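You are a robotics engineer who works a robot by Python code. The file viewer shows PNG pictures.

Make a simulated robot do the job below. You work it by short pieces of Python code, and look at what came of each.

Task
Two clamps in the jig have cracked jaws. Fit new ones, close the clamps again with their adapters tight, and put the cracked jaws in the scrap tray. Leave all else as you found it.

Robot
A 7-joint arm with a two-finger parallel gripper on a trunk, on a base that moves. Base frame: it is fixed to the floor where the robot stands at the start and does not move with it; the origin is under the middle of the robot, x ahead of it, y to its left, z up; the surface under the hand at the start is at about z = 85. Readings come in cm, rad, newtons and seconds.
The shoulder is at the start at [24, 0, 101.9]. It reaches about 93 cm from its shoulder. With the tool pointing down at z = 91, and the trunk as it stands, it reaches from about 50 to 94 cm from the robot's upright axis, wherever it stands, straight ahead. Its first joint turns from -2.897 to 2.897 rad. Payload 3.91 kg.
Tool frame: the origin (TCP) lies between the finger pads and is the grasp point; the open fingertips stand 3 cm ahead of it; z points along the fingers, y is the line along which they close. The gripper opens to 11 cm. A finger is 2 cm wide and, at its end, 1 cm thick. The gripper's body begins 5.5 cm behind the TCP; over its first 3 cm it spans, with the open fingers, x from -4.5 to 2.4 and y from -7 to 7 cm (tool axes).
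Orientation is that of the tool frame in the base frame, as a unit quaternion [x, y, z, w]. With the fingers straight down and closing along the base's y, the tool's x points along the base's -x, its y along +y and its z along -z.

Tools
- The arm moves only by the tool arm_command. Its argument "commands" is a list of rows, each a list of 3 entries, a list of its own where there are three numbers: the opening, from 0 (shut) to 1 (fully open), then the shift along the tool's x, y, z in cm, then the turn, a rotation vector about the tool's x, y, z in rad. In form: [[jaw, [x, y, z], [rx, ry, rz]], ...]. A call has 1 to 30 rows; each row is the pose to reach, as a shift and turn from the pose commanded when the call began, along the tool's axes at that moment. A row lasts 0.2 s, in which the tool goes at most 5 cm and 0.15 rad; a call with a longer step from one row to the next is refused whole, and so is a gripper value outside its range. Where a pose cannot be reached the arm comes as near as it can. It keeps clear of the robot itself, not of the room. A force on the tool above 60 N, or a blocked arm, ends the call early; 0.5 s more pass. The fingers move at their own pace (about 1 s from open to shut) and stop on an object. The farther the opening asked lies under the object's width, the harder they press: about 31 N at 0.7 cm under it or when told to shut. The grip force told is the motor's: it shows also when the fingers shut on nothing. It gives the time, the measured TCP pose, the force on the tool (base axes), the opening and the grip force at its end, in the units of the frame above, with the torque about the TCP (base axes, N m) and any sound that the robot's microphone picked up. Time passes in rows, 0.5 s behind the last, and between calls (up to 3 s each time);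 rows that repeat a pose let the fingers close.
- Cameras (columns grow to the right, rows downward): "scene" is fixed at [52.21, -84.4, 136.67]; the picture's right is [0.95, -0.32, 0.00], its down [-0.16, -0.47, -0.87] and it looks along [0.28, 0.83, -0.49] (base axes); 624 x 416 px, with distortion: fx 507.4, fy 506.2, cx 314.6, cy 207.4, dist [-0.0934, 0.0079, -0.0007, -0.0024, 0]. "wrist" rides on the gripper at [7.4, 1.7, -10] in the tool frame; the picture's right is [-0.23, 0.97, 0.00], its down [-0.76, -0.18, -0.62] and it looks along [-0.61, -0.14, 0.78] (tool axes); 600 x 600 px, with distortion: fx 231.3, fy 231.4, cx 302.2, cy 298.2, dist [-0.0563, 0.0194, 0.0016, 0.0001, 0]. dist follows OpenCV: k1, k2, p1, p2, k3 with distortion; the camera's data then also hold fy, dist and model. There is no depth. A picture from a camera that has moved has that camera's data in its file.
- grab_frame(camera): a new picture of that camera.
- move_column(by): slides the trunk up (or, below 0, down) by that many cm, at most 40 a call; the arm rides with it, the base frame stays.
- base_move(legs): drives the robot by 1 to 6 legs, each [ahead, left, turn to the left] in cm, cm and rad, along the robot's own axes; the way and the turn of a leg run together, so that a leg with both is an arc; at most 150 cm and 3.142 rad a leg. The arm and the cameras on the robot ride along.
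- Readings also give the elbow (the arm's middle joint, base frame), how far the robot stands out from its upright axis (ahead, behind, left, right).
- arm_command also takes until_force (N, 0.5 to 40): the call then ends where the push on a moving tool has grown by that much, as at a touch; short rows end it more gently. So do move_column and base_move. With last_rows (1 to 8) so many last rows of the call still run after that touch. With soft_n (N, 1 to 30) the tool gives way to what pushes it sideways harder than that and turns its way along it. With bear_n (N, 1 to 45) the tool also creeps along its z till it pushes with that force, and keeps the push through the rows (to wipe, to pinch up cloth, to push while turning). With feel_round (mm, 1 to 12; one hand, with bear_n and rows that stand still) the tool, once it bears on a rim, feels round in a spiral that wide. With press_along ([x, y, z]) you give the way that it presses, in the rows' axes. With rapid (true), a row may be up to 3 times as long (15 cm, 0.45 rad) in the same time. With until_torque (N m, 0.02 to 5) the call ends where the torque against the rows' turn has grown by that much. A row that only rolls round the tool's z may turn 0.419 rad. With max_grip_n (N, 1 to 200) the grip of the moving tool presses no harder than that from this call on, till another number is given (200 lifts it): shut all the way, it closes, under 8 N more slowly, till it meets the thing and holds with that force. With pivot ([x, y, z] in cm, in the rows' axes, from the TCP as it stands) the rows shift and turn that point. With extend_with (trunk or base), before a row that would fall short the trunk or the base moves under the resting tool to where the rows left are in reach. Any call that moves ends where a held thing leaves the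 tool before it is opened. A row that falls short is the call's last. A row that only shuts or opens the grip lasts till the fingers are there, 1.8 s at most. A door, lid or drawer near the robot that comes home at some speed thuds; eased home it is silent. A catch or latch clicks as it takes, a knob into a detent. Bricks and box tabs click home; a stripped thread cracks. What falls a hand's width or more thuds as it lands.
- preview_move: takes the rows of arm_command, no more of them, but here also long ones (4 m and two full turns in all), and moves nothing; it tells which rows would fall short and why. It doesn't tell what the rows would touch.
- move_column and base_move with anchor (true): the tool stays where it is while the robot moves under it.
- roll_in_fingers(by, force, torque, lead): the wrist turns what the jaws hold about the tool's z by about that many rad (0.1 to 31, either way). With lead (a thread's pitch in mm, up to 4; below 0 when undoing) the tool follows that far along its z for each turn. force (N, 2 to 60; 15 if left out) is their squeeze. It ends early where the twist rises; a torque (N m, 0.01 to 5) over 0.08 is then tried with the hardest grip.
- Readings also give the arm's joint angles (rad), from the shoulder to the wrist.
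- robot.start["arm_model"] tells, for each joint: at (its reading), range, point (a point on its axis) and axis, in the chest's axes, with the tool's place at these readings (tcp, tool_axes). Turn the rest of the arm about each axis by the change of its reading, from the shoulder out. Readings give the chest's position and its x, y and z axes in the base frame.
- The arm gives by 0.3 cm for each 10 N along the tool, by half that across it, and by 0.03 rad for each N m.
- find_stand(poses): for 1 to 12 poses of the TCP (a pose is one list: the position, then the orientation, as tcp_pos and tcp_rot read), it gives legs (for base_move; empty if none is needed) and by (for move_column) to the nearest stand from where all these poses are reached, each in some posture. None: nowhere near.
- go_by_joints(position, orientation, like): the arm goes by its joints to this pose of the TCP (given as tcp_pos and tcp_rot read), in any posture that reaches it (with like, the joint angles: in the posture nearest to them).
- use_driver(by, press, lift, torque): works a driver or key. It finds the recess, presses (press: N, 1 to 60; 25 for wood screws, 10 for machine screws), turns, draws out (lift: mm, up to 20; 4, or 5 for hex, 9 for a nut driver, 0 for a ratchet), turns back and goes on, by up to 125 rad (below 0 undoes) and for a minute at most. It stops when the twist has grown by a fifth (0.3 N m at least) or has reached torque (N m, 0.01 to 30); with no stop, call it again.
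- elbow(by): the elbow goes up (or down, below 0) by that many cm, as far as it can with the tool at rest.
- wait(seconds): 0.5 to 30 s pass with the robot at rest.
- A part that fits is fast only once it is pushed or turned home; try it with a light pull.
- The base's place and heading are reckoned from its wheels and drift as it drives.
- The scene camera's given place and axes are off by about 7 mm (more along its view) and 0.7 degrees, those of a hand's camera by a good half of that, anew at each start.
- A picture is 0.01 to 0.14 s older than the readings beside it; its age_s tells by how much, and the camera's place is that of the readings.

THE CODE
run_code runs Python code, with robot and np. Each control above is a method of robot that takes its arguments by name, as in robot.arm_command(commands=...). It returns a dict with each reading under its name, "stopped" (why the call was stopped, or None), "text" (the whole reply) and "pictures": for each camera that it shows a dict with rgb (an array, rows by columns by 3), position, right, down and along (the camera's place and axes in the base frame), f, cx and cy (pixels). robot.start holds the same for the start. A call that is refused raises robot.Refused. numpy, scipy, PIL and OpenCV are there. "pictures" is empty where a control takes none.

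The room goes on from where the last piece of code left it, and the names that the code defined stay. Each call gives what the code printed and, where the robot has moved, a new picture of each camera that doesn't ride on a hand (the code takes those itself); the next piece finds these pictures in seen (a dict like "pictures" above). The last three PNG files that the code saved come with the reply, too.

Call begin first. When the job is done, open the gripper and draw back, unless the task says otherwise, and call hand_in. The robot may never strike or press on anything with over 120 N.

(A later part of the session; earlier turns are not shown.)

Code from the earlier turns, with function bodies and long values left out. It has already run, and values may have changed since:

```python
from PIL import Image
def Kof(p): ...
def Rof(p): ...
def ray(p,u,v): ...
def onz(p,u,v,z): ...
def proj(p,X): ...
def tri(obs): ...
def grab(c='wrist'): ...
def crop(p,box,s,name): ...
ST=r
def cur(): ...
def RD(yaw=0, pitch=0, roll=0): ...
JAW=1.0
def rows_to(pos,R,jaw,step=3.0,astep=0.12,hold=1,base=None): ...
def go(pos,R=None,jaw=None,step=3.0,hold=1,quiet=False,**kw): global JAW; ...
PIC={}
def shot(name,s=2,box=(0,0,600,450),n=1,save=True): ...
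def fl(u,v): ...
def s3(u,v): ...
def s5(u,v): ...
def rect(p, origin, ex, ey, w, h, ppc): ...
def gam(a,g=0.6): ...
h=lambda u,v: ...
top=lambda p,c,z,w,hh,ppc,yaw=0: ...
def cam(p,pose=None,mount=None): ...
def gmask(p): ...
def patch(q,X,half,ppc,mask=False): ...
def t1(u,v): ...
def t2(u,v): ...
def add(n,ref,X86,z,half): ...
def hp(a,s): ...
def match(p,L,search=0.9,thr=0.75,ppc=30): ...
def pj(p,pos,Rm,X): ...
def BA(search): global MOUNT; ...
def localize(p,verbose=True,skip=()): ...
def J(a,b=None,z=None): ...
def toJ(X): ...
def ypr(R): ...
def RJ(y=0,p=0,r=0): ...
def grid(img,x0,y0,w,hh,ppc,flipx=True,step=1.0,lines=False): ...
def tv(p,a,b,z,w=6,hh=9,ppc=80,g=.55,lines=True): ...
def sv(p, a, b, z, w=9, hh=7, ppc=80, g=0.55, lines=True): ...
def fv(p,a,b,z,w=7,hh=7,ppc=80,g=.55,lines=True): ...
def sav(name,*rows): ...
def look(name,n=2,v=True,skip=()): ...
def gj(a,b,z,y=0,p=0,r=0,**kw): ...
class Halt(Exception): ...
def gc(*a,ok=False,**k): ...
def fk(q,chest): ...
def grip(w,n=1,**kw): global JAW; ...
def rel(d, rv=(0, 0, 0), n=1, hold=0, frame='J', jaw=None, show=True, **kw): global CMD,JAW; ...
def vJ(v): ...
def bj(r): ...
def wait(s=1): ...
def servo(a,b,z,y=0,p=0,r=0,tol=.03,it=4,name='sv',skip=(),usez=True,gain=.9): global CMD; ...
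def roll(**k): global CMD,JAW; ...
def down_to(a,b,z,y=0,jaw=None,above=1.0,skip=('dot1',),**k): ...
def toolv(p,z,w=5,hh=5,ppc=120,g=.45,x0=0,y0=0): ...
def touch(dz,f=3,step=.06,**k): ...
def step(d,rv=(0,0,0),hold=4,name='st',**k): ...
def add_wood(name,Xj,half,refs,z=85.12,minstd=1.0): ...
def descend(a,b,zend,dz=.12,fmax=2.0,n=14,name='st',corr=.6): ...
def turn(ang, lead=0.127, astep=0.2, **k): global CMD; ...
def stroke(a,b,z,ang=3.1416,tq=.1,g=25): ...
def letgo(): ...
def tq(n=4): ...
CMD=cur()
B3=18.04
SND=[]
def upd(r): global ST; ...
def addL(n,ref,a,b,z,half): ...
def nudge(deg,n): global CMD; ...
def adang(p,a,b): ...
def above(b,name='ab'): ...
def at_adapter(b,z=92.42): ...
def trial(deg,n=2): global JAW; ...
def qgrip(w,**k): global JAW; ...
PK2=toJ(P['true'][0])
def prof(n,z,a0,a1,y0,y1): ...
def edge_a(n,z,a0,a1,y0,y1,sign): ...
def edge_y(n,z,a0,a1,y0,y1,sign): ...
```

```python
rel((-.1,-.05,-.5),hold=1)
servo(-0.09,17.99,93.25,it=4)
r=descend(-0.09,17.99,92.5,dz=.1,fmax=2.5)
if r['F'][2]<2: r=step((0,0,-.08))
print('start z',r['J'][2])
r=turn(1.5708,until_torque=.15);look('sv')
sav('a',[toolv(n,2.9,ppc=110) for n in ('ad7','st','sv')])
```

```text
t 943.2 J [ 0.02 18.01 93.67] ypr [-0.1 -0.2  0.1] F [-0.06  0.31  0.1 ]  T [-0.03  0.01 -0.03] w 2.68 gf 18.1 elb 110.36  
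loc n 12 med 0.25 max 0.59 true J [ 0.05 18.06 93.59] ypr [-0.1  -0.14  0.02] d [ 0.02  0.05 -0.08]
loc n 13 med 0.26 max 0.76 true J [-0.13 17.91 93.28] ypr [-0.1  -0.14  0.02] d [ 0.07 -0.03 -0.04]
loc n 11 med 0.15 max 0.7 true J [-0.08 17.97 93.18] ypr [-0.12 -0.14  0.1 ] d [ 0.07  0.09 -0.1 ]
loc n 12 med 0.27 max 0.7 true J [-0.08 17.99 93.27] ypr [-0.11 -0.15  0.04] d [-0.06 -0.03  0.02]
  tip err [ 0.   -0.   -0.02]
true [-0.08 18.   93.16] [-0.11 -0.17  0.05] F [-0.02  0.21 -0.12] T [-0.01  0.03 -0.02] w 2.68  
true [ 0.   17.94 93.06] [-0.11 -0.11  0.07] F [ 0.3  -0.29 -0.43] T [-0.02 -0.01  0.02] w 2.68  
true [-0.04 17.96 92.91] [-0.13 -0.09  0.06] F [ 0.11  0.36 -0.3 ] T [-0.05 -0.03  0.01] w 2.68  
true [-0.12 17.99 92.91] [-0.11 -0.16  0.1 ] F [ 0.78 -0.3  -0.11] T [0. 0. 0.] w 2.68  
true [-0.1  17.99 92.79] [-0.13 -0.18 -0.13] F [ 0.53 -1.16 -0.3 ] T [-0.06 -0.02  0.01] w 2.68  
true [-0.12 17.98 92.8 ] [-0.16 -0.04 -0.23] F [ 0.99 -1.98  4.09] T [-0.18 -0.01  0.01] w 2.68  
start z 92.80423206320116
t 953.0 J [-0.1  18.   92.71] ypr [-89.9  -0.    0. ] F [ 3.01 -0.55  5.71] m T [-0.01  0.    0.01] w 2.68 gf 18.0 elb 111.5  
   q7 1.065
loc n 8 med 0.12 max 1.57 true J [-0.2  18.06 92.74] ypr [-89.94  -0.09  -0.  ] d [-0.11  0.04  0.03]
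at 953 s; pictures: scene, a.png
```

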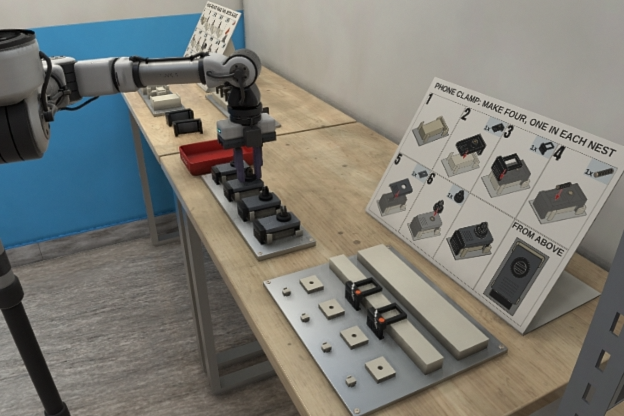

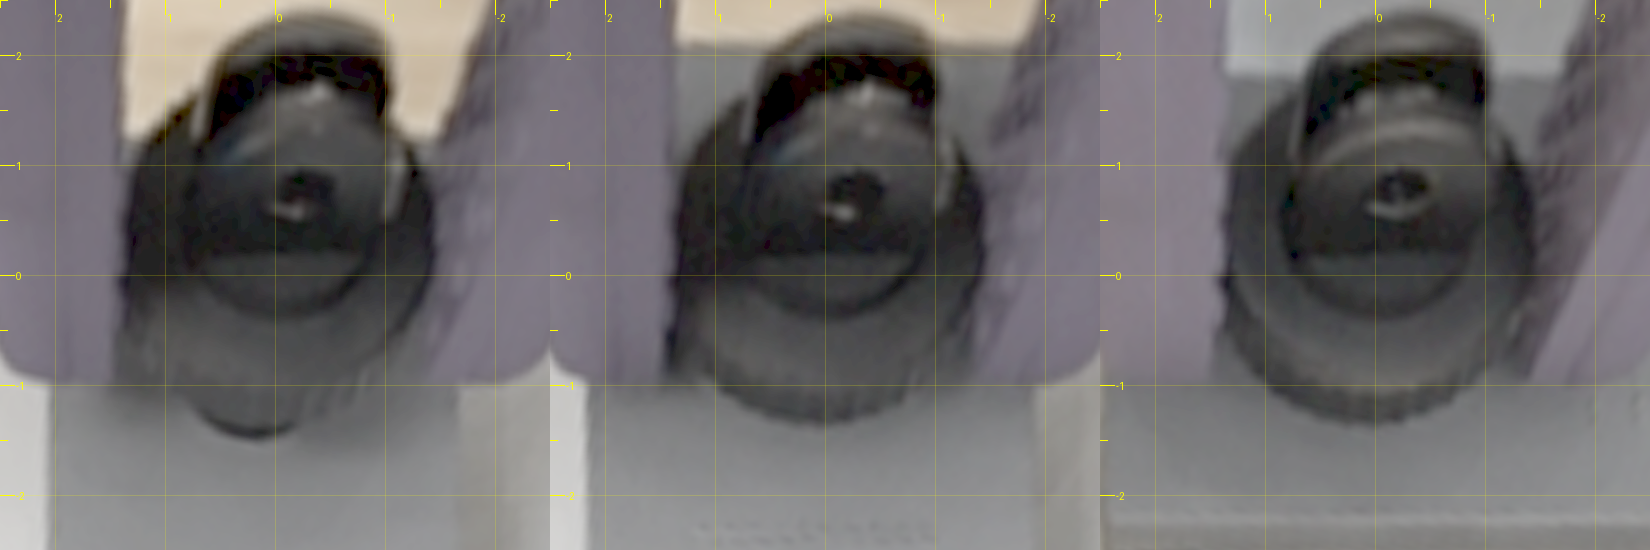

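```python
z=92.72
for i in range(5):
    r,Jt=stroke(-0.03,18.0,z,tq=.1,g=25 if i<4 else 200);z-=.06
    if r['stopped']: break
sav('a',[toolv(n,2.9,ppc=110) for n in ('g31','sv')]);print(SND[-2:])
```

```text
t 954.3 J [-0.23 18.05 92.68] ypr [-89.9  -0.4  -0.2] F [1.47 0.2  0.05] m T [-0.03  0.    0.04] w 3.77 gf 0.1 elb 111.69  
t 956.0 J [-0.18 17.99 92.78] ypr [ 0.  -0.1 -0.1] F [-0.26  0.02  0.01] m T [ 0.03 -0.01 -0.03] w 3.77 gf 0.0 elb 109.22  
   q7 -0.497
loc n 10 med 0.11 max 0.69 true J [-0.14 18.   92.77] ypr [ 0.03 -0.1  -0.1 ] d [ 0.04  0.01 -0.01]
loc n 10 med 0.15 max 0.82 true J [-0.04 17.94 92.76] ypr [-0.07 -0.1  -0.11] d [0.06 0.01 0.  ]
loc n 10 med 0.25 max 0.75 true J [ 0.01 18.06 92.65] ypr [-0.07 -0.16 -0.19] d [-0.04 -0.11 -0.03]
  tip err [-0.03 -0.05  0.07]
t 958.5 J [ 0.06 18.15 92.69] ypr [-0.1 -0.1 -0.1] F [-0.07  0.11  0.2 ] m T [ 0.01 -0.02  0.01] w 2.69 gf 24.4 elb 109.45  
t 965.1 J [-0.   18.04 92.72] ypr [-180.2    0.1   -0. ] F [-0.19 -2.34  0.74] m T [-0.12  0.03  0.  ] w 2.68 gf 23.7 elb 113.41  
   q7 2.637
loc n 4 med 0.2 max 0.71 true J [ 0.01 18.15 92.68] ypr [-180.43    0.13   -0.01] d [-0.01  0.11 -0.04]
t 966.6 J [ 0.   18.08 92.71] ypr [-180.1    0.4   -0.1] F [ 0.96 -0.91 -0.73] m T [ 0.    0.   -0.03] w 3.75 gf 0.2 elb 113.16  
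t 969.1 J [-0.04 18.12 92.67] ypr [-0.1 -0.2 -0.1] F [ 0.2   0.12 -0.16] m T [0.01 0.03 0.  ] w 3.75 gf 0.1 elb 108.43  
   q7 -0.489
loc n 10 med 0.37 max 0.69 true J [-0.02 18.06 92.74] ypr [-0.07 -0.2  -0.04] d [ 0.03 -0.06  0.07]
loc n 10 med 0.33 max 0.87 true J [ 0.02 17.93 92.64] ypr [-0.06 -0.27 -0.08] d [0.1  0.05 0.11]
loc n 10 med 0.33 max 0.67 true J [-0.02 18.06 92.64] ypr [-0.01 -0.25 -0.05] d [0.08 0.01 0.15]
  tip err [ 0.   -0.05  0.02]
t 971.8 J [-0.05 18.   92.67] ypr [-0.1 -0.2 -0.2] F [ 0.36 -0.63  0.27] m T [-0.03 -0.01 -0.01] w 2.68 gf 24.3 elb 108.46  
t 978.4 J [ 0.06 17.98 92.57] ypr [-180.3    0.     0.3] F [ 3.43 -1.02  2.56] m T [-0.07 -0.13  0.03] w 2.68 gf 24.6 elb 112.87  
   q7 2.641
loc n 4 med 0.17 max 0.79 true J [-0.07 18.15 92.57] ypr [-180.47    0.06    0.28] d [-0.15  0.15  0.  ]
t 979.8 J [-0.21 18.18 92.68] ypr [-180.3    0.2    0.1] F [ 1.22 -1.23 -0.2 ] m T [-0.01  0.02 -0.01] w 3.77 gf 0.1 elb 113.06  
t 982.3 J [-0.23 18.13 92.66] ypr [-0.1 -0.1  0.1] F [-0.32  0.12  0.07] m T [-0.   -0.02  0.01] w 3.77 gf 0.0 elb 108.61  
   q7 -0.483
loc n 10 med 0.22 max 0.95 true J [-0.11 18.03 92.62] ypr [-0.21 -0.08  0.02] d [ 0.14 -0.08 -0.04]
loc n 10 med 0.26 max 0.87 true J [-0.02 18.   92.63] ypr [-0.32 -0.06 -0.02] d [-0.03 -0.01  0.07]
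  tip err [-0.01 -0.   -0.03]
t 984.2 J [ 0.01 18.   92.58] ypr [-0.4  0.1 -0. ] F [0.04 0.01 0.31] m T [ 0.01 -0.01  0.01] w 2.63 gf 24.1 elb 108.32  
t 990.8 J [ 0.03 18.01 92.73] ypr [-180.     0.2    0.1] F [-0.15 -1.2   0.27] m T [-0.07 -0.01 -0.01] w 2.63 gf 24.0 elb 112.95  
   q7 2.632
loc n 5 med 0.14 max 1.41 true J [-0.01 18.12 92.61] ypr [-180.12    0.24    0.06] d [-0.06  0.1  -0.12]
t 992.1 J [ 0.03 18.   92.73] ypr [-180.     0.2    0.1] F [ 0.31 -0.19 -0.14] m T [-0.02  0.02  0.05] w 3.75 gf 0.1 elb 112.99  
t 994.6 J [ 0.02 17.97 92.48] ypr [ 0.  -0.3  0.1] F [-0.09  0.04 -0.26] m T [ 0.    0.02 -0.01] w 3.75 gf 0.0 elb 107.96  
   q7 -0.485
loc n 9 med 0.29 max 0.82 true J [-0.04 18.03 92.53] ypr [ 0.15 -0.17  0.15] d [-0.07  0.04  0.05]
  tip err [ 0.02 -0.04  0.01]
t 995.6 J [ 0.03 17.95 92.5 ] ypr [ 0.  -0.2  0.1] F [ 0.19 -0.43 -0.05] m T [-0.04 -0.01  0.01] w 2.66 gf 24.1 elb 107.96  
t 1002.2 J [ 0.01 18.03 92.47] ypr [-180.2    0.1    0.3] F [-0.57 -2.05  0.29] m T [-0.15  0.04  0.04] w 2.66 gf 24.2 elb 112.87  
   q7 2.641
loc n 4 med 0.12 max 0.82 true J [-0.04 18.13 92.55] ypr [-180.32    0.16    0.29] d [-0.06  0.1   0.08]
t 1003.6 J [ 0.05 18.19 92.54] ypr [-180.1   -0.    -0.2] F [-0.52 -1.88 -0.14] m T [0.02 0.02 0.03] w 3.75 gf 0.1 elb 112.71  
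t 1006.1 J [ 0.07 18.06 92.57] ypr [-0.2 -0.   0. ] F [-0.26  0.21  0.07] m T [ 0.01 -0.01  0.  ] w 3.75 gf 0.1 elb 107.55  
   q7 -0.478
loc n 9 med 0.22 max 0.73 true J [-0.07 18.02 92.47] ypr [-0.12 -0.01  0.01] d [-0.14 -0.06 -0.1 ]
loc n 8 med 0.25 max 0.91 true J [ 0.02 17.96 92.48] ypr [-0.21 -0.02  0.05] d [ 0.09 -0.03  0.04]
loc n 9 med 0.28 max 0.67 true J [-0.08 18.02 92.47] ypr [-0.21  0.04  0.04] d [0.03 0.06 0.02]
  tip err [ 0.05 -0.03  0.01]
t 1008.3 J [-0.12 17.95 92.46] ypr [-0.3 -0.   0. ] F [-0.05 -0.15  0.02] m T [-0.01 -0.02  0.01] w 2.63 gf 31.0 elb 107.67  
t 1014.9 J [-0.01 18.02 92.26] ypr [-180.2    0.1    0.2] F [-0.93 -3.31  0.12] m T [-0.2   0.01  0.02] w 2.63 gf 31.3 elb 112.7  
   q7 2.637
loc n 4 med 0.2 max 0.38 true J [-0.05 18.17 92.4 ] ypr [-180.3     0.16    0.16] d [-0.06  0.14  0.14]
[(807.8, 'pop'), (922.4, 'snap')]
at 1015 s; pictures: scene, a.png
```

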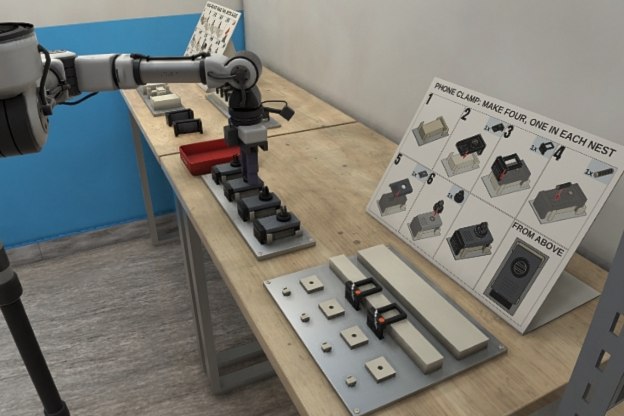

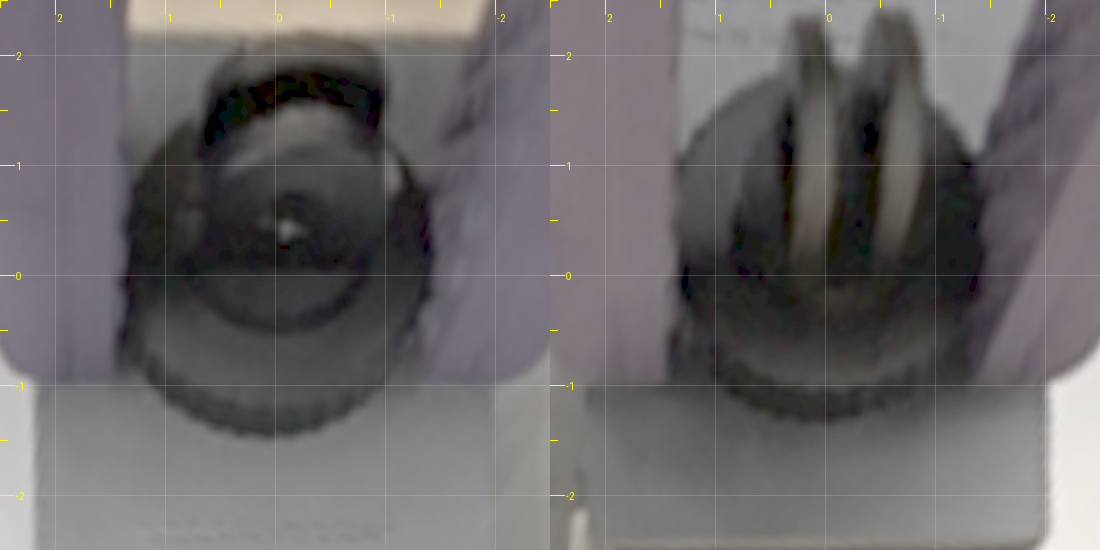

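```python
r,Jt=stroke(-0.03,18.0,92.45,ang=.8,tq=.1,g=200)
for i in range(14):
    T=nudge(6,3)
    if np.mean(T)>.115: break
grip(4,1);wait(1.5);print(SND[-2:])
P=look('sv');sav('a',[toolv(n,2.9,ppc=110) for n in ('g31','sv')])
```

```text
t 1016.6 J [-0.03 18.03 92.26] ypr [-180.3    0.     0.3] F [-0.13 -0.36 -0.08] m T [ 0.03 -0.05 -0.02] w 3.83 gf 0.1 elb 112.7  
t 1019.1 J [-0.03 18.02 92.45] ypr [ 0.  -0.2  0.1] F [-0.1   0.03  0.3 ] m T [0.   0.01 0.03] w 3.83 gf 0.1 elb 108.41  
   q7 -0.49
loc n 8 med 0.25 max 1.06 true J [ 0.03 18.01 92.42] ypr [ 0.17 -0.14  0.13] d [ 0.06 -0.   -0.03]
loc n 8 med 0.29 max 0.85 true J [ 0.03 18.05 92.41] ypr [ 0.09 -0.12  0.06] d [ 0.06  0.04 -0.04]
loc n 8 med 0.19 max 0.97 true J [-0.02 17.93 92.42] ypr [ 0.07 -0.13  0.11] d [-0.05 -0.04 -0.02]
  tip err [-0.01  0.06  0.03]
t 1021.5 J [ 0.04 17.96 92.44] ypr [ 0.  -0.1  0.1] F [-0.2   0.21  0.  ] m T [ 0.01  0.02 -0.04] w 2.64 gf 31.0 elb 107.96  
t 1024.5 J [ 0.04 17.94 92.44] ypr [-45.7   0.   -0.1] F [-0.04  0.08  0.16] m T [ 0.02 -0.01  0.05] w 2.64 gf 31.0 elb 109.88  
   q7 0.298
loc n 13 med 0.13 max 1.68 true J [-0.08 17.93 92.41] ypr [-45.61  -0.05   0.02] d [-0.12 -0.03 -0.03]
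yaw -51.7 torques [0.02, 0.11, 0.05] mean 0.06 F [ 1.24 -2.7   0.3 ]
yaw -57.9 torques [0.05, 0.05, 0.05] mean 0.05 F [-1.23 -3.06  0.5 ]
yaw -63.6 torques [0.08, 0.1, 0.1] mean 0.093 F [-0.82 -0.8  -0.8 ]
yaw -69.5 torques [0.08, 0.11, 0.14] mean 0.11 F [0.45 1.05 0.3 ]
yaw -75.6 torques [0.08, 0.09, 0.14] mean 0.103 F [1.22 0.03 0.5 ]
yaw -81.5 torques [0.13, 0.13, 0.18] mean 0.147 F [1.84 0.15 0.4 ]
t 1033.6 J [-0.13 18.05 92.37] ypr [-82.1  -0.    0. ] F [ 0.43 -0.31 -0.22] m T [-0.   -0.02  0.02] w 4.01 gf 0.0 elb 110.75  
t 1035.1 J [-0.13 18.05 92.37] ypr [-82.1  -0.    0. ] F [ 0.27 -0.03 -0.06] m T [-0.   -0.01  0.01] w 4.01 gf 0.0 elb 110.75  
[(807.8, 'pop'), (922.4, 'snap')]
loc n 6 med 0.05 max 0.4 true J [-0.17 18.02 92.43] ypr [-82.03  -0.01  -0.08] d [-0.03 -0.03  0.06]
at 1035 s; pictures: scene, a.png
```

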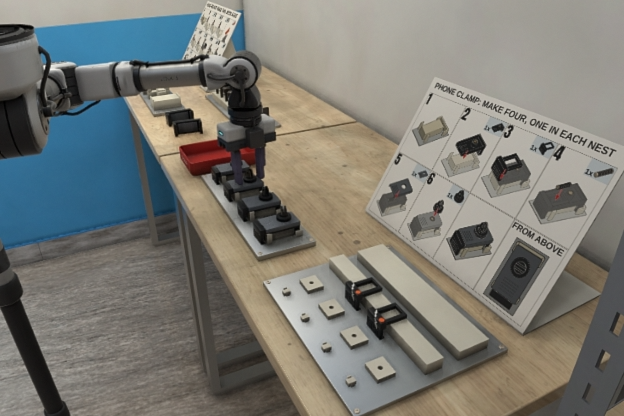

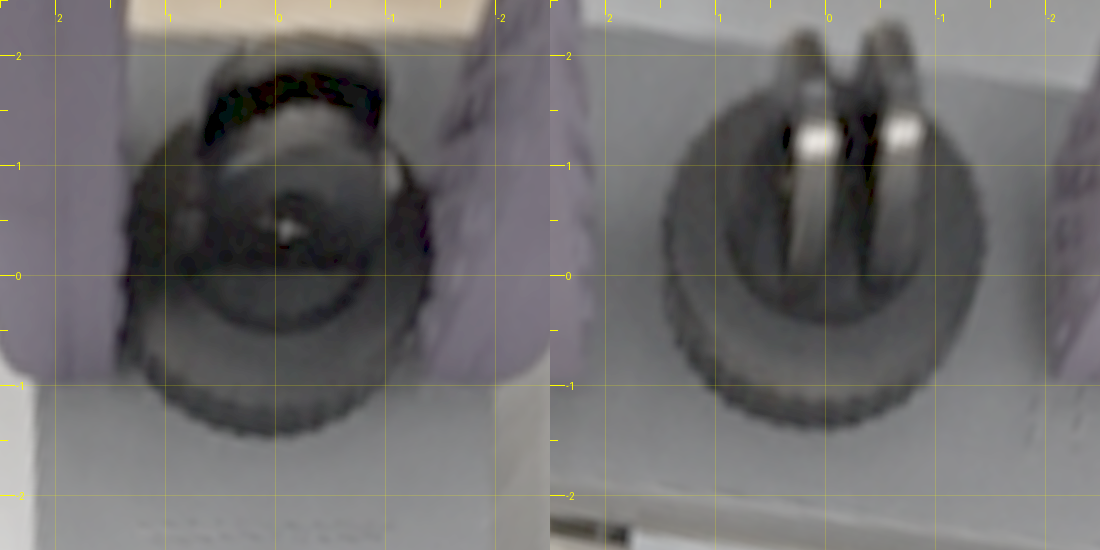

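```python
popped=False
for i in range(10):
    s=trial(3);print(s)
    if any('pop' in x for x in s): popped=True;break
if popped:
    for i in range(6):
        s=trial(-2.5);print(s)
        if not any('pop' in x for x in s): break
letgo()
above(B3,'ab3');above(0,'ab1');wait(5);print(SND[-4:])
sav('a',[tv(n,0,b,91.2,w=3.5,hh=3.5,ppc=120,g=.45) for b,n in ((B3,'ab3'),(0,'ab1'))])
```

```text
yaw -84.6 torques [0.17, 0.12] mean 0.145 F [ 0.94 -1.24  0.  ]
[]
yaw -87.3 torques [0.18, 0.14] mean 0.16 F [1.9  2.06 0.7 ]
[]
yaw -90.4 torques [0.13, 0.17] mean 0.15 F [ 2.42 -1.45  0.2 ]
[]
yaw -93.3 torques [0.16, 0.17] mean 0.165 F [ 2.29 -0.92  0.1 ]
[]
yaw -96.6 torques [0.12, 0.15] mean 0.135 F [2.23 1.51 0.  ]
[]
yaw -99.7 torques [0.13, 0.13] mean 0.13 F [ 1.56 -1.13 -0.2 ]
[]
yaw -102.4 torques [0.16, 0.22] mean 0.19 F [ 0.53 -1.28  3.6 ]
[]
yaw -105.6 torques [0.19, 0.17] mean 0.18 F [0.73 0.91 1.1 ]
[]
yaw -108.3 torques [0.21, 0.17] mean 0.19 F [ 2.16 -2.62  0.7 ]
[]
yaw -111.7 torques [0.18, 0.17] mean 0.175 F [-0.98 -1.28 -1.4 ]
[]
t 1079.1 J [-0.05 17.81 92.47] ypr [-112.1   -0.1   -0.1] F [-0.06  0.22 -0.17] m T [-0.03 -0.02 -0.06] w 4.02 gf 0.0 elb 112.04  
t 1081.0 J [-0.14 18.   92.36] ypr [-0.2 -0.4 -0.1] F [0.16 0.07 0.08] m T [-0.   -0.02  0.  ] w 4.02 gf 0.1 elb 108.3  
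   q7 -0.487
adapter at b=18 angle (ccw +) -7.0
adapter at b=0 angle (ccw +) -11.75
t 1090.0 J [ 7.24 -1.55 96.17] ypr [-0.3 -0.1 -0.1] F [-0.09  0.01 -0.04] m T [-0.03  0.03  0.01] w 4.02 gf 0.1 elb 112.08  
[(677.4, 'pop'), (679.9, 'snap'), (807.8, 'pop'), (922.4, 'snap')]
at 1090 s; pictures: scene, a.png
```

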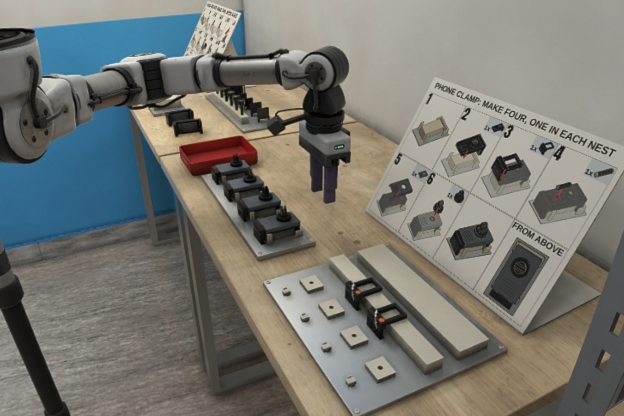

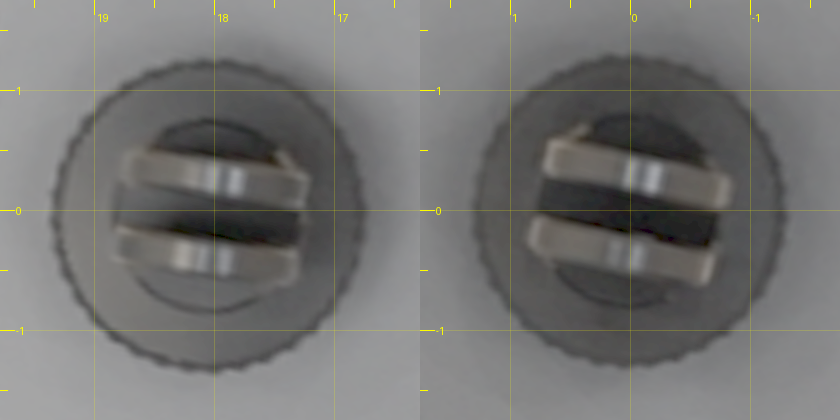

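```python
gj(5,20,100,quiet=True)
gj(6,36,100,hold=2);look('tr1',n=2)
gj(2,40,100,hold=2);look('tr2',n=2)
sav('a',[tv('tr1',0,41,85.4,w=18,hh=24,ppc=45,g=.8),tv('tr2',0,41,85.4,w=18,hh=24,ppc=45,g=.8)])
sav('b',[tv('tr1',0,41,88.3,w=18,hh=24,ppc=45,g=.8),tv('tr2',0,41,88.3,w=18,hh=24,ppc=45,g=.8)])
print(ST['joint angles'],ST['elbow'])
```

```text
t 1093.7 J [  6.07  35.92 100.09] ypr [-0.3 -0.1 -0.1] F [-0.15  0.63 -0.35] m T [-0.01  0.    0.  ] w 4.02 gf 0.0 elb 115.25  
loc n 9 med 0.08 max 1.73 true J [  6.05  35.93 100.11] ypr [-0.26 -0.19 -0.14] d [-0.02  0.01  0.02]
t 1094.6 J [  2.35  40.   100.15] ypr [-0.3 -0.1 -0.1] F [-0.1   0.46 -0.17] m T [ 0.02 -0.01 -0.02] w 4.02 gf 0.0 elb 114.7  
loc n 8 med 0.2 max 1.39 true J [  2.34  40.01 100.15] ypr [-0.21 -0.18 -0.11] d [-0.01  0.    0.  ]
[-1.59, 1.534, 1.388, 1.349, -1.496, -1.744, 0.115] [35.76, 21.05, 114.7]
at 1095 s; pictures: scene, a.png, b.png
```

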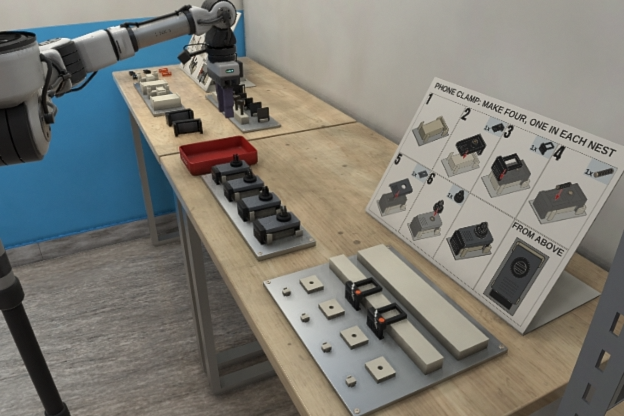

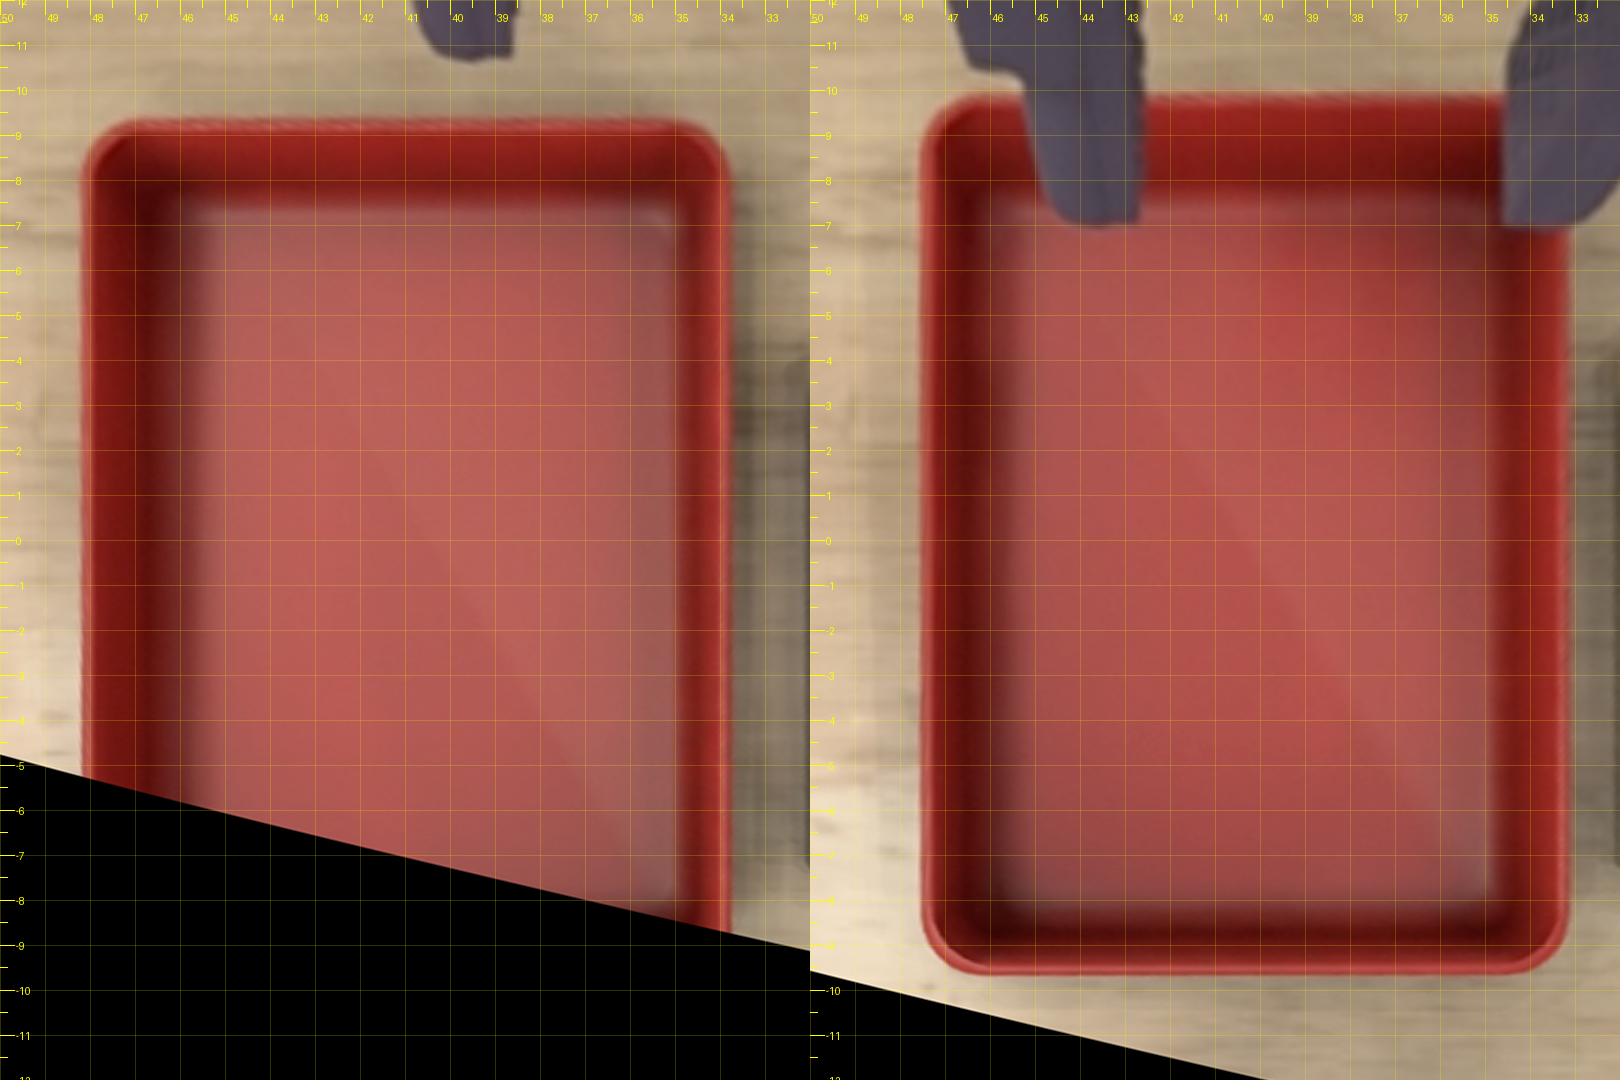

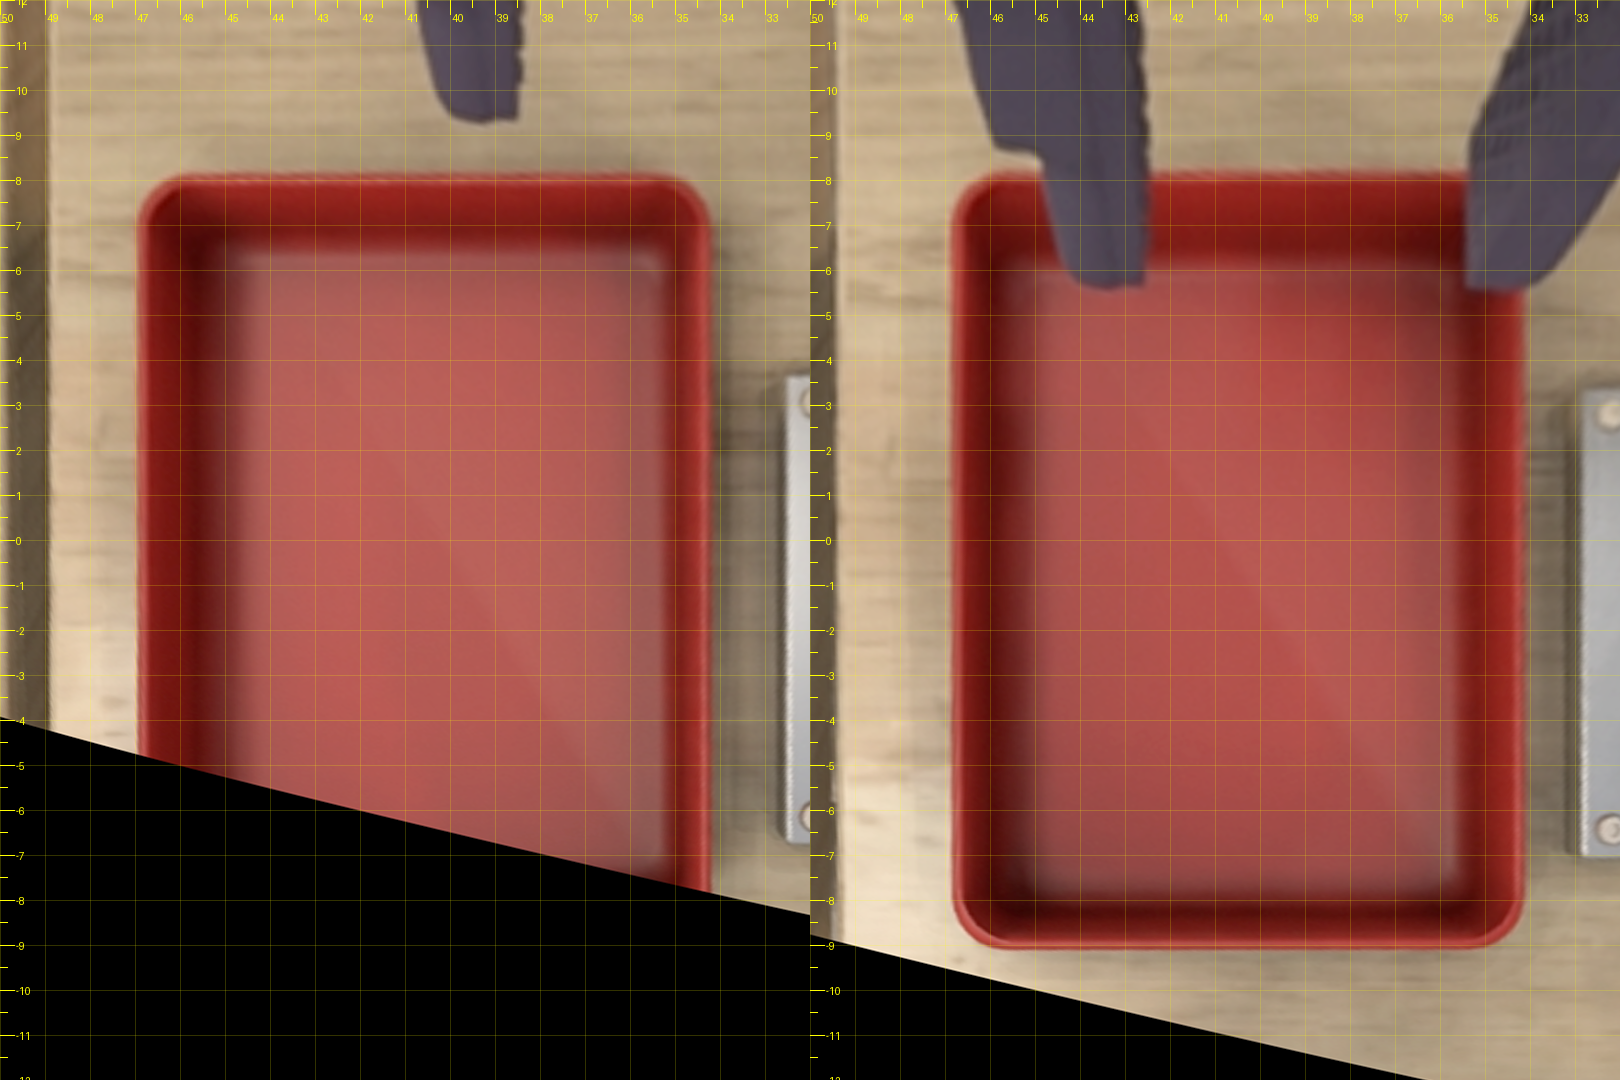

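```python
def scrap(pk,a):
    gj(2,10,100,jaw=5.2/11,quiet=True)
    gj(pk[0],pk[1],97,quiet=True)
    down_to(pk[0],pk[1],90.86,skip=(),above=2.8,it=3)
    r=grip(0,2,max_grip_n=25);assert 3.5<r['grip_width']<3.9
    rel((0,0,.6),n=2,show=False);rel((0,0,9),n=4,show=False)
    gj(a,10,100.5,quiet=True)
    gj(a,40.5,100,0,-15,quiet=True)
    print(robot.preview_move(commands=rows_to(J(a,40.5,90),RJ(0,-15),JAW,base=CMD))['text'])
    r=gj(a,40.5,91.2,0,-15,hold=2,step=2);print(r['joint angles'],r['elbow'])
    s=touch(-1.7,2.0,step=.07);assert s
    grip(5.4,2)
    rel((0,0,9),n=5)
    gj(4,39,100,0,0,hold=2)
scrap(PK2,2.3)
look('tr3');sav('a',[tv('tr3',0,41,85.4,w=18,hh=22,ppc=45,g=.8,lines=False)])
```

```text
loc n 10 med 0.16 max 0.38 true J [  1.04 -23.3   93.41] ypr [-0.23 -0.24 -0.05] d [ 0.15 -0.1  -0.07]
loc n 9 med 0.23 max 0.52 true J [  0.96 -23.07  91.29] ypr [-0.26 -0.32 -0.07] d [ 0.05 -0.08 -0.09]
loc n 9 med 0.18 max 0.92 true J [  0.9  -23.16  90.92] ypr [-0.31 -0.27 -0.12] d [ 0.05 -0.04 -0.01]
loc n 9 med 0.16 max 0.91 true J [  0.9  -23.16  90.92] ypr [-0.32 -0.27 -0.12] d [ 0.04 -0.04 -0.01]
  tip err [ 0.04 -0.   -0.06]
t 1104.8 J [  0.86 -23.11  90.93] ypr [-0.3 -0.2 -0.1] F [ 0.19 -0.04 -0.11] m T [ 0.01 -0.02  0.03] w 3.69 gf 22.3 elb 111.25  
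every row is in reach
t 1113.9 J [ 2.41 40.3  91.18] ypr [ -0.  -15.1   0.1] F [ 0.19  0.16 -0.37] m T [-0.02 -0.01  0.02] w 3.69 gf 23.3 elb 115.25  
[-1.431, 1.559, 1.698, 1.124, -1.569, -1.712, 0.171] [41.4, 20.44, 115.25]
touch t 1117.7 J [ 2.35 40.53 90.74] ypr [ -0.  -15.1   0.1] F [-0.13 -0.1   0.42] m T [-0.01  0.01  0.02] w 3.69 gf 23.0 elb 114.75  
t 1118.6 J [ 2.35 40.53 90.74] ypr [ -0.  -15.1   0.1] F [-0.09 -0.03  0.08] m T [0.01 0.02 0.  ] w 5.41 gf 0.1 elb 114.75  
t 1120.0 J [ 2.52 40.34 99.65] ypr [ -0.  -15.1   0.1] F [-0.41 -0.75  0.5 ]  T [ 0.07 -0.02 -0.01] w 5.41 gf 0.0 elb 119.3  
t 1121.1 J [ 4.2  38.86 99.82] ypr [-0.1 -0.2 -0.2] F [ 0.32 -0.17  0.15] m T [-0.02  0.02 -0.01] w 5.41 gf 0.1 elb 117.8  
loc n 7 med 0.06 max 1.58 true J [ 4.22 38.9  99.78] ypr [-0.09 -0.25 -0.14] d [ 0.01  0.05 -0.04]
at 1121 s; pictures: scene, a.png
```

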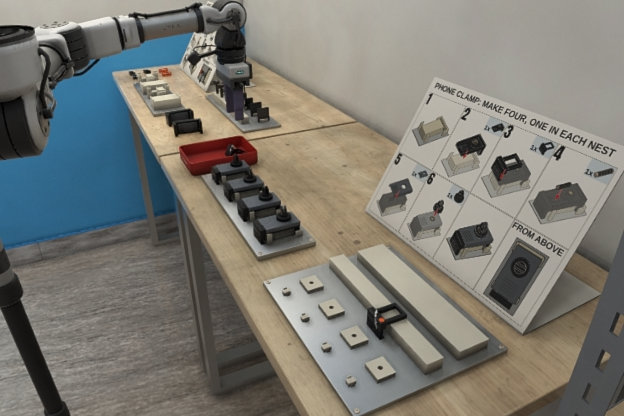

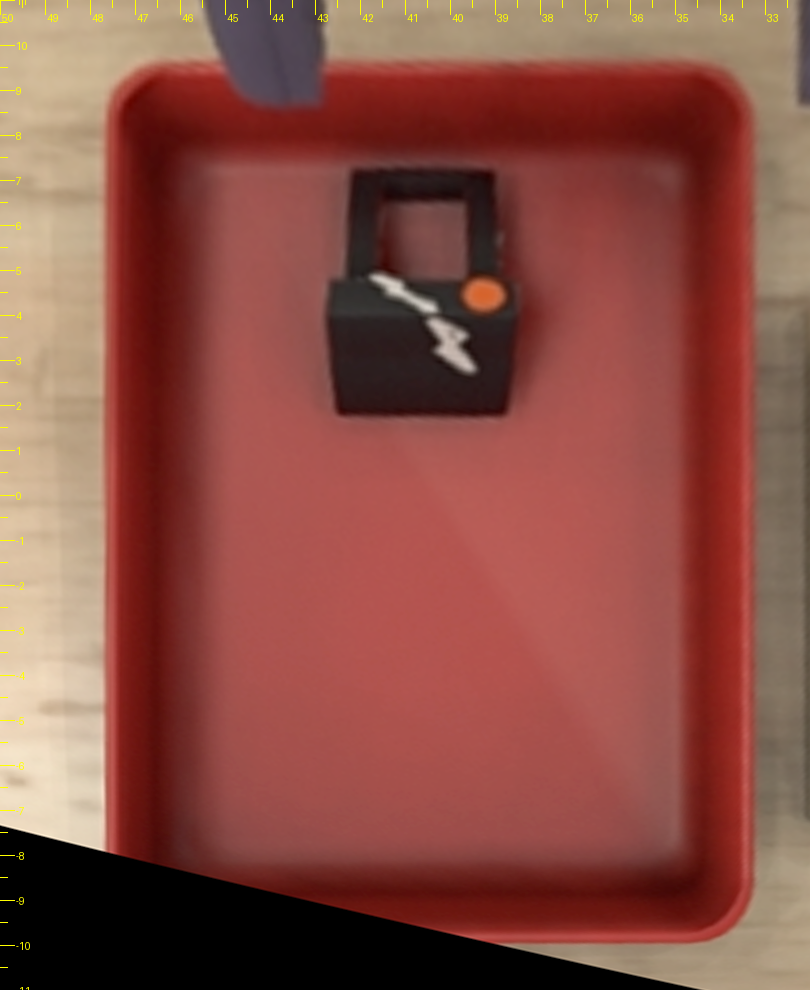

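```python
scrap([0.77,-30.02],-4.8)
gj(2,39,100,hold=2)
look('tr4');sav('a',[tv('tr4',0,41,85.4,w=18,hh=22,ppc=45,g=.8,lines=False)]);print(SND[-3:])
```

```text
loc n 6 med 0.11 max 0.25 true J [  0.88 -30.19  93.57] ypr [-0.11 -0.15 -0.04] d [ 0.04 -0.07 -0.1 ]
loc n 4 med 0.06 max 0.18 true J [  0.66 -30.11  91.15] ypr [-0.1  -0.13 -0.15] d [ 0.06 -0.18 -0.06]
loc n 4 med 0.08 max 0.26 true J [  0.82 -29.82  90.85] ypr [-0.07 -0.12 -0.12] d [ 0.09 -0.22 -0.05]
loc n 4 med 0.06 max 0.25 true J [  0.72 -30.01  90.85] ypr [-0.1  -0.12 -0.13] d [ 0.04  0.01 -0.06]
  tip err [0.05 0.   0.01]
t 1131.3 J [  0.68 -30.02  90.91] ypr [-0.2 -0.1 -0.1] F [0.1  0.26 0.05] m T [ 0.01 -0.   -0.05] w 3.71 gf 23.2 elb 115.43  
every row is in reach
t 1140.9 J [-4.88 40.59 91.13] ypr [  0.1 -15.2   0. ] F [ 0.22  0.34 -0.55] m T [-0.01  0.   -0.02] w 3.71 gf 22.8 elb 117.11  
[-1.637, 1.623, 1.759, 1.389, -1.627, -1.66, 0.119] [33.73, 21.52, 117.11]
touch t 1144.0 J [-4.84 40.51 90.6 ] ypr [  0.1 -15.2   0. ] F [-0.08 -0.28  0.15] m T [-0.   -0.02  0.02] w 3.71 gf 22.9 elb 116.34  
t 1145.0 J [-4.79 40.49 90.6 ] ypr [  0.1 -15.2   0. ] F [-0.07  0.2   0.18] m T [-0.01 -0.01  0.01] w 5.41 gf 0.2 elb 116.34  
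t 1146.5 J [-4.64 40.62 99.54] ypr [  0.1 -15.2   0. ] F [-0.48  0.17  0.5 ]  T [ 0.02  0.01 -0.02] w 5.41 gf 0.1 elb 120.98  
t 1147.8 J [  4.21  39.23 100.02] ypr [ 0.   0.1 -0. ] F [ 0.68 -0.12 -0.01] m T [0.02 0.02 0.01] w 5.41 gf 0.1 elb 118.98  
t 1148.6 J [ 2.12 39.13 99.87] ypr [ 0.   0.1 -0. ] F [-0.53 -0.18 -0.18] m T [-0.01  0.02 -0.01] w 5.41 gf 0.1 elb 119.45  
loc n 8 med 0.13 max 1.14 true J [  2.16  39.2  100.  ] ypr [ 0.1   0.07 -0.01] d [0.03 0.08 0.13]
[(679.9, 'snap'), (807.8, 'pop'), (922.4, 'snap')]
at 1149 s; pictures: scene, a.png
```

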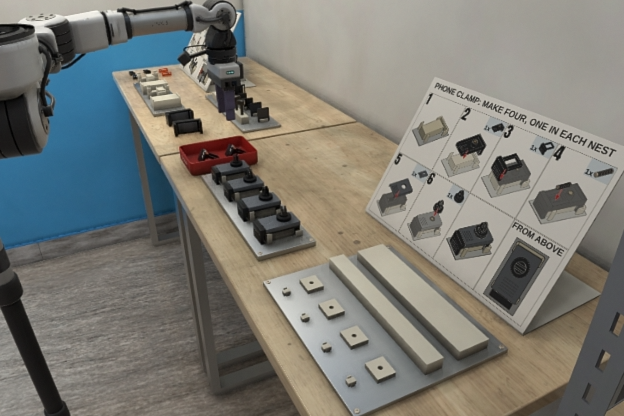

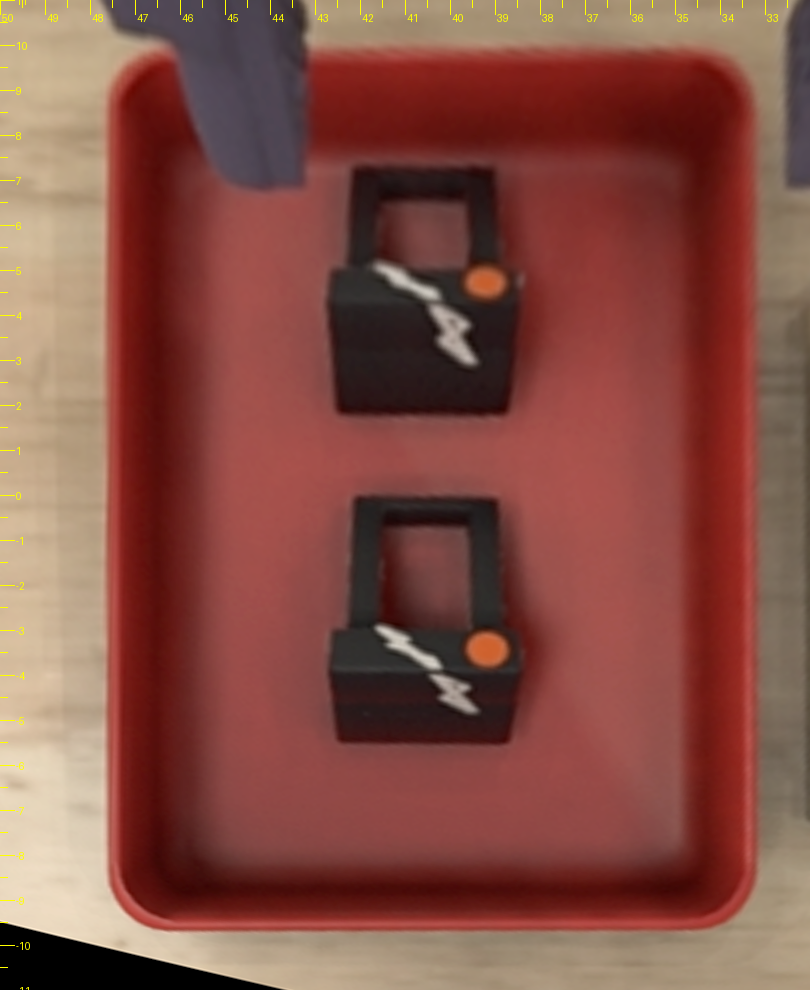

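```python
print(SND[-10:])
r = robot.wait(seconds=0.5)
print(r['text'])
```

```text
[(664.3, 'pop'), (667.0, 'snap'), (668.7, 'pop'), (671.4, 'snap'), (673.0, 'pop'), (675.7, 'snap'), (677.4, 'pop'), (679.9, 'snap'), (807.8, 'pop'), (922.4, 'snap')]
time: 1149.1
tcp_pos: [69.06, 32.58, 99.92]
tcp_rot: [-0.069, 0.998, 0.0, 0.001]
contact_force: [0.8, -0.2, -0.4]
mean force: [-0.23, -0.16, -0.02]
torque: [-0.02, 0.03, 0.0]
grip_width: 5.41
gripper_force: 0.1
joint angles: [-1.618, 1.655, 1.564, 1.391, -1.653, -1.59, 0.086]
elbow: [34.56, 21.27, 119.45]
trunk travel left (down, up): [-67.8, 0.4]
robot x, y, heading: [9.0, -14.4, -0.0]
stands out: [64.8, 34.0, 53.3, 34.0]
chest position: [22.82, -14.8, 116.36]
chest axes: [[1.0, -0.002, 0.0001], [0.002, 1.0, 0.0], [-0.0001, 0.0, 1.0]]
stops so far: 1
at 1149 s; pictures: scene
```

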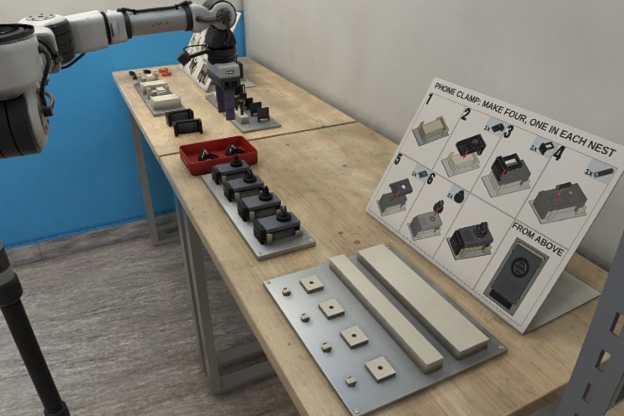

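```python
gj(4,30,100,jaw=5.4/11,quiet=True)
t3=above(B3,'ab3')
t1=above(0,'ab1')
print(SND[-4:])
```

```text
adapter at b=18 angle (ccw +) -7.25
adapter at b=0 angle (ccw +) -8.25
[(677.4, 'pop'), (679.9, 'snap'), (807.8, 'pop'), (922.4, 'snap')]
at 1154 s; pictures: scene
```

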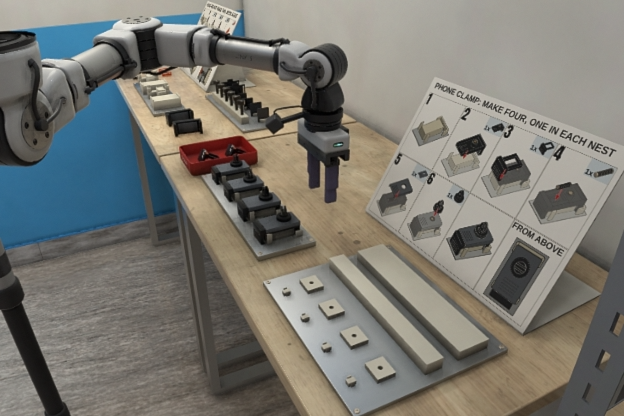

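```python
sav('a',[tv('ab1',0,0,91.2,6,6,90),tv('ab3',0,B3,91.2,6,6,90)])
Image.fromarray(gam(PIC['ab1']['rgb'],.6)).resize((1000,1000)).save('b.png')
print(list(PIC.keys())[-40:])
```

```text
['ref3b', 'ref3c', 'g31', 'ab3', 'ab2', 'ab1', 'ab4', 'ab', 'lift3', 'lift3b', 'un', 'un0', 'un1', 'ad4', 'ad5', 'k3c', 'cx0', 'cx1', 'in7', 'jx0', 'jx1', 'jx2', 'jx3', 'jx4', 'jx5', 'jx6', 'park2', 'rail2', 'nk0', 'nk2', 'in8', 'cvp2', 'cy0', 'k3e', 'ad6', 'ad7', 'tr1', 'tr2', 'tr3', 'tr4']
at 1154 s; pictures: a.png, b.png
```

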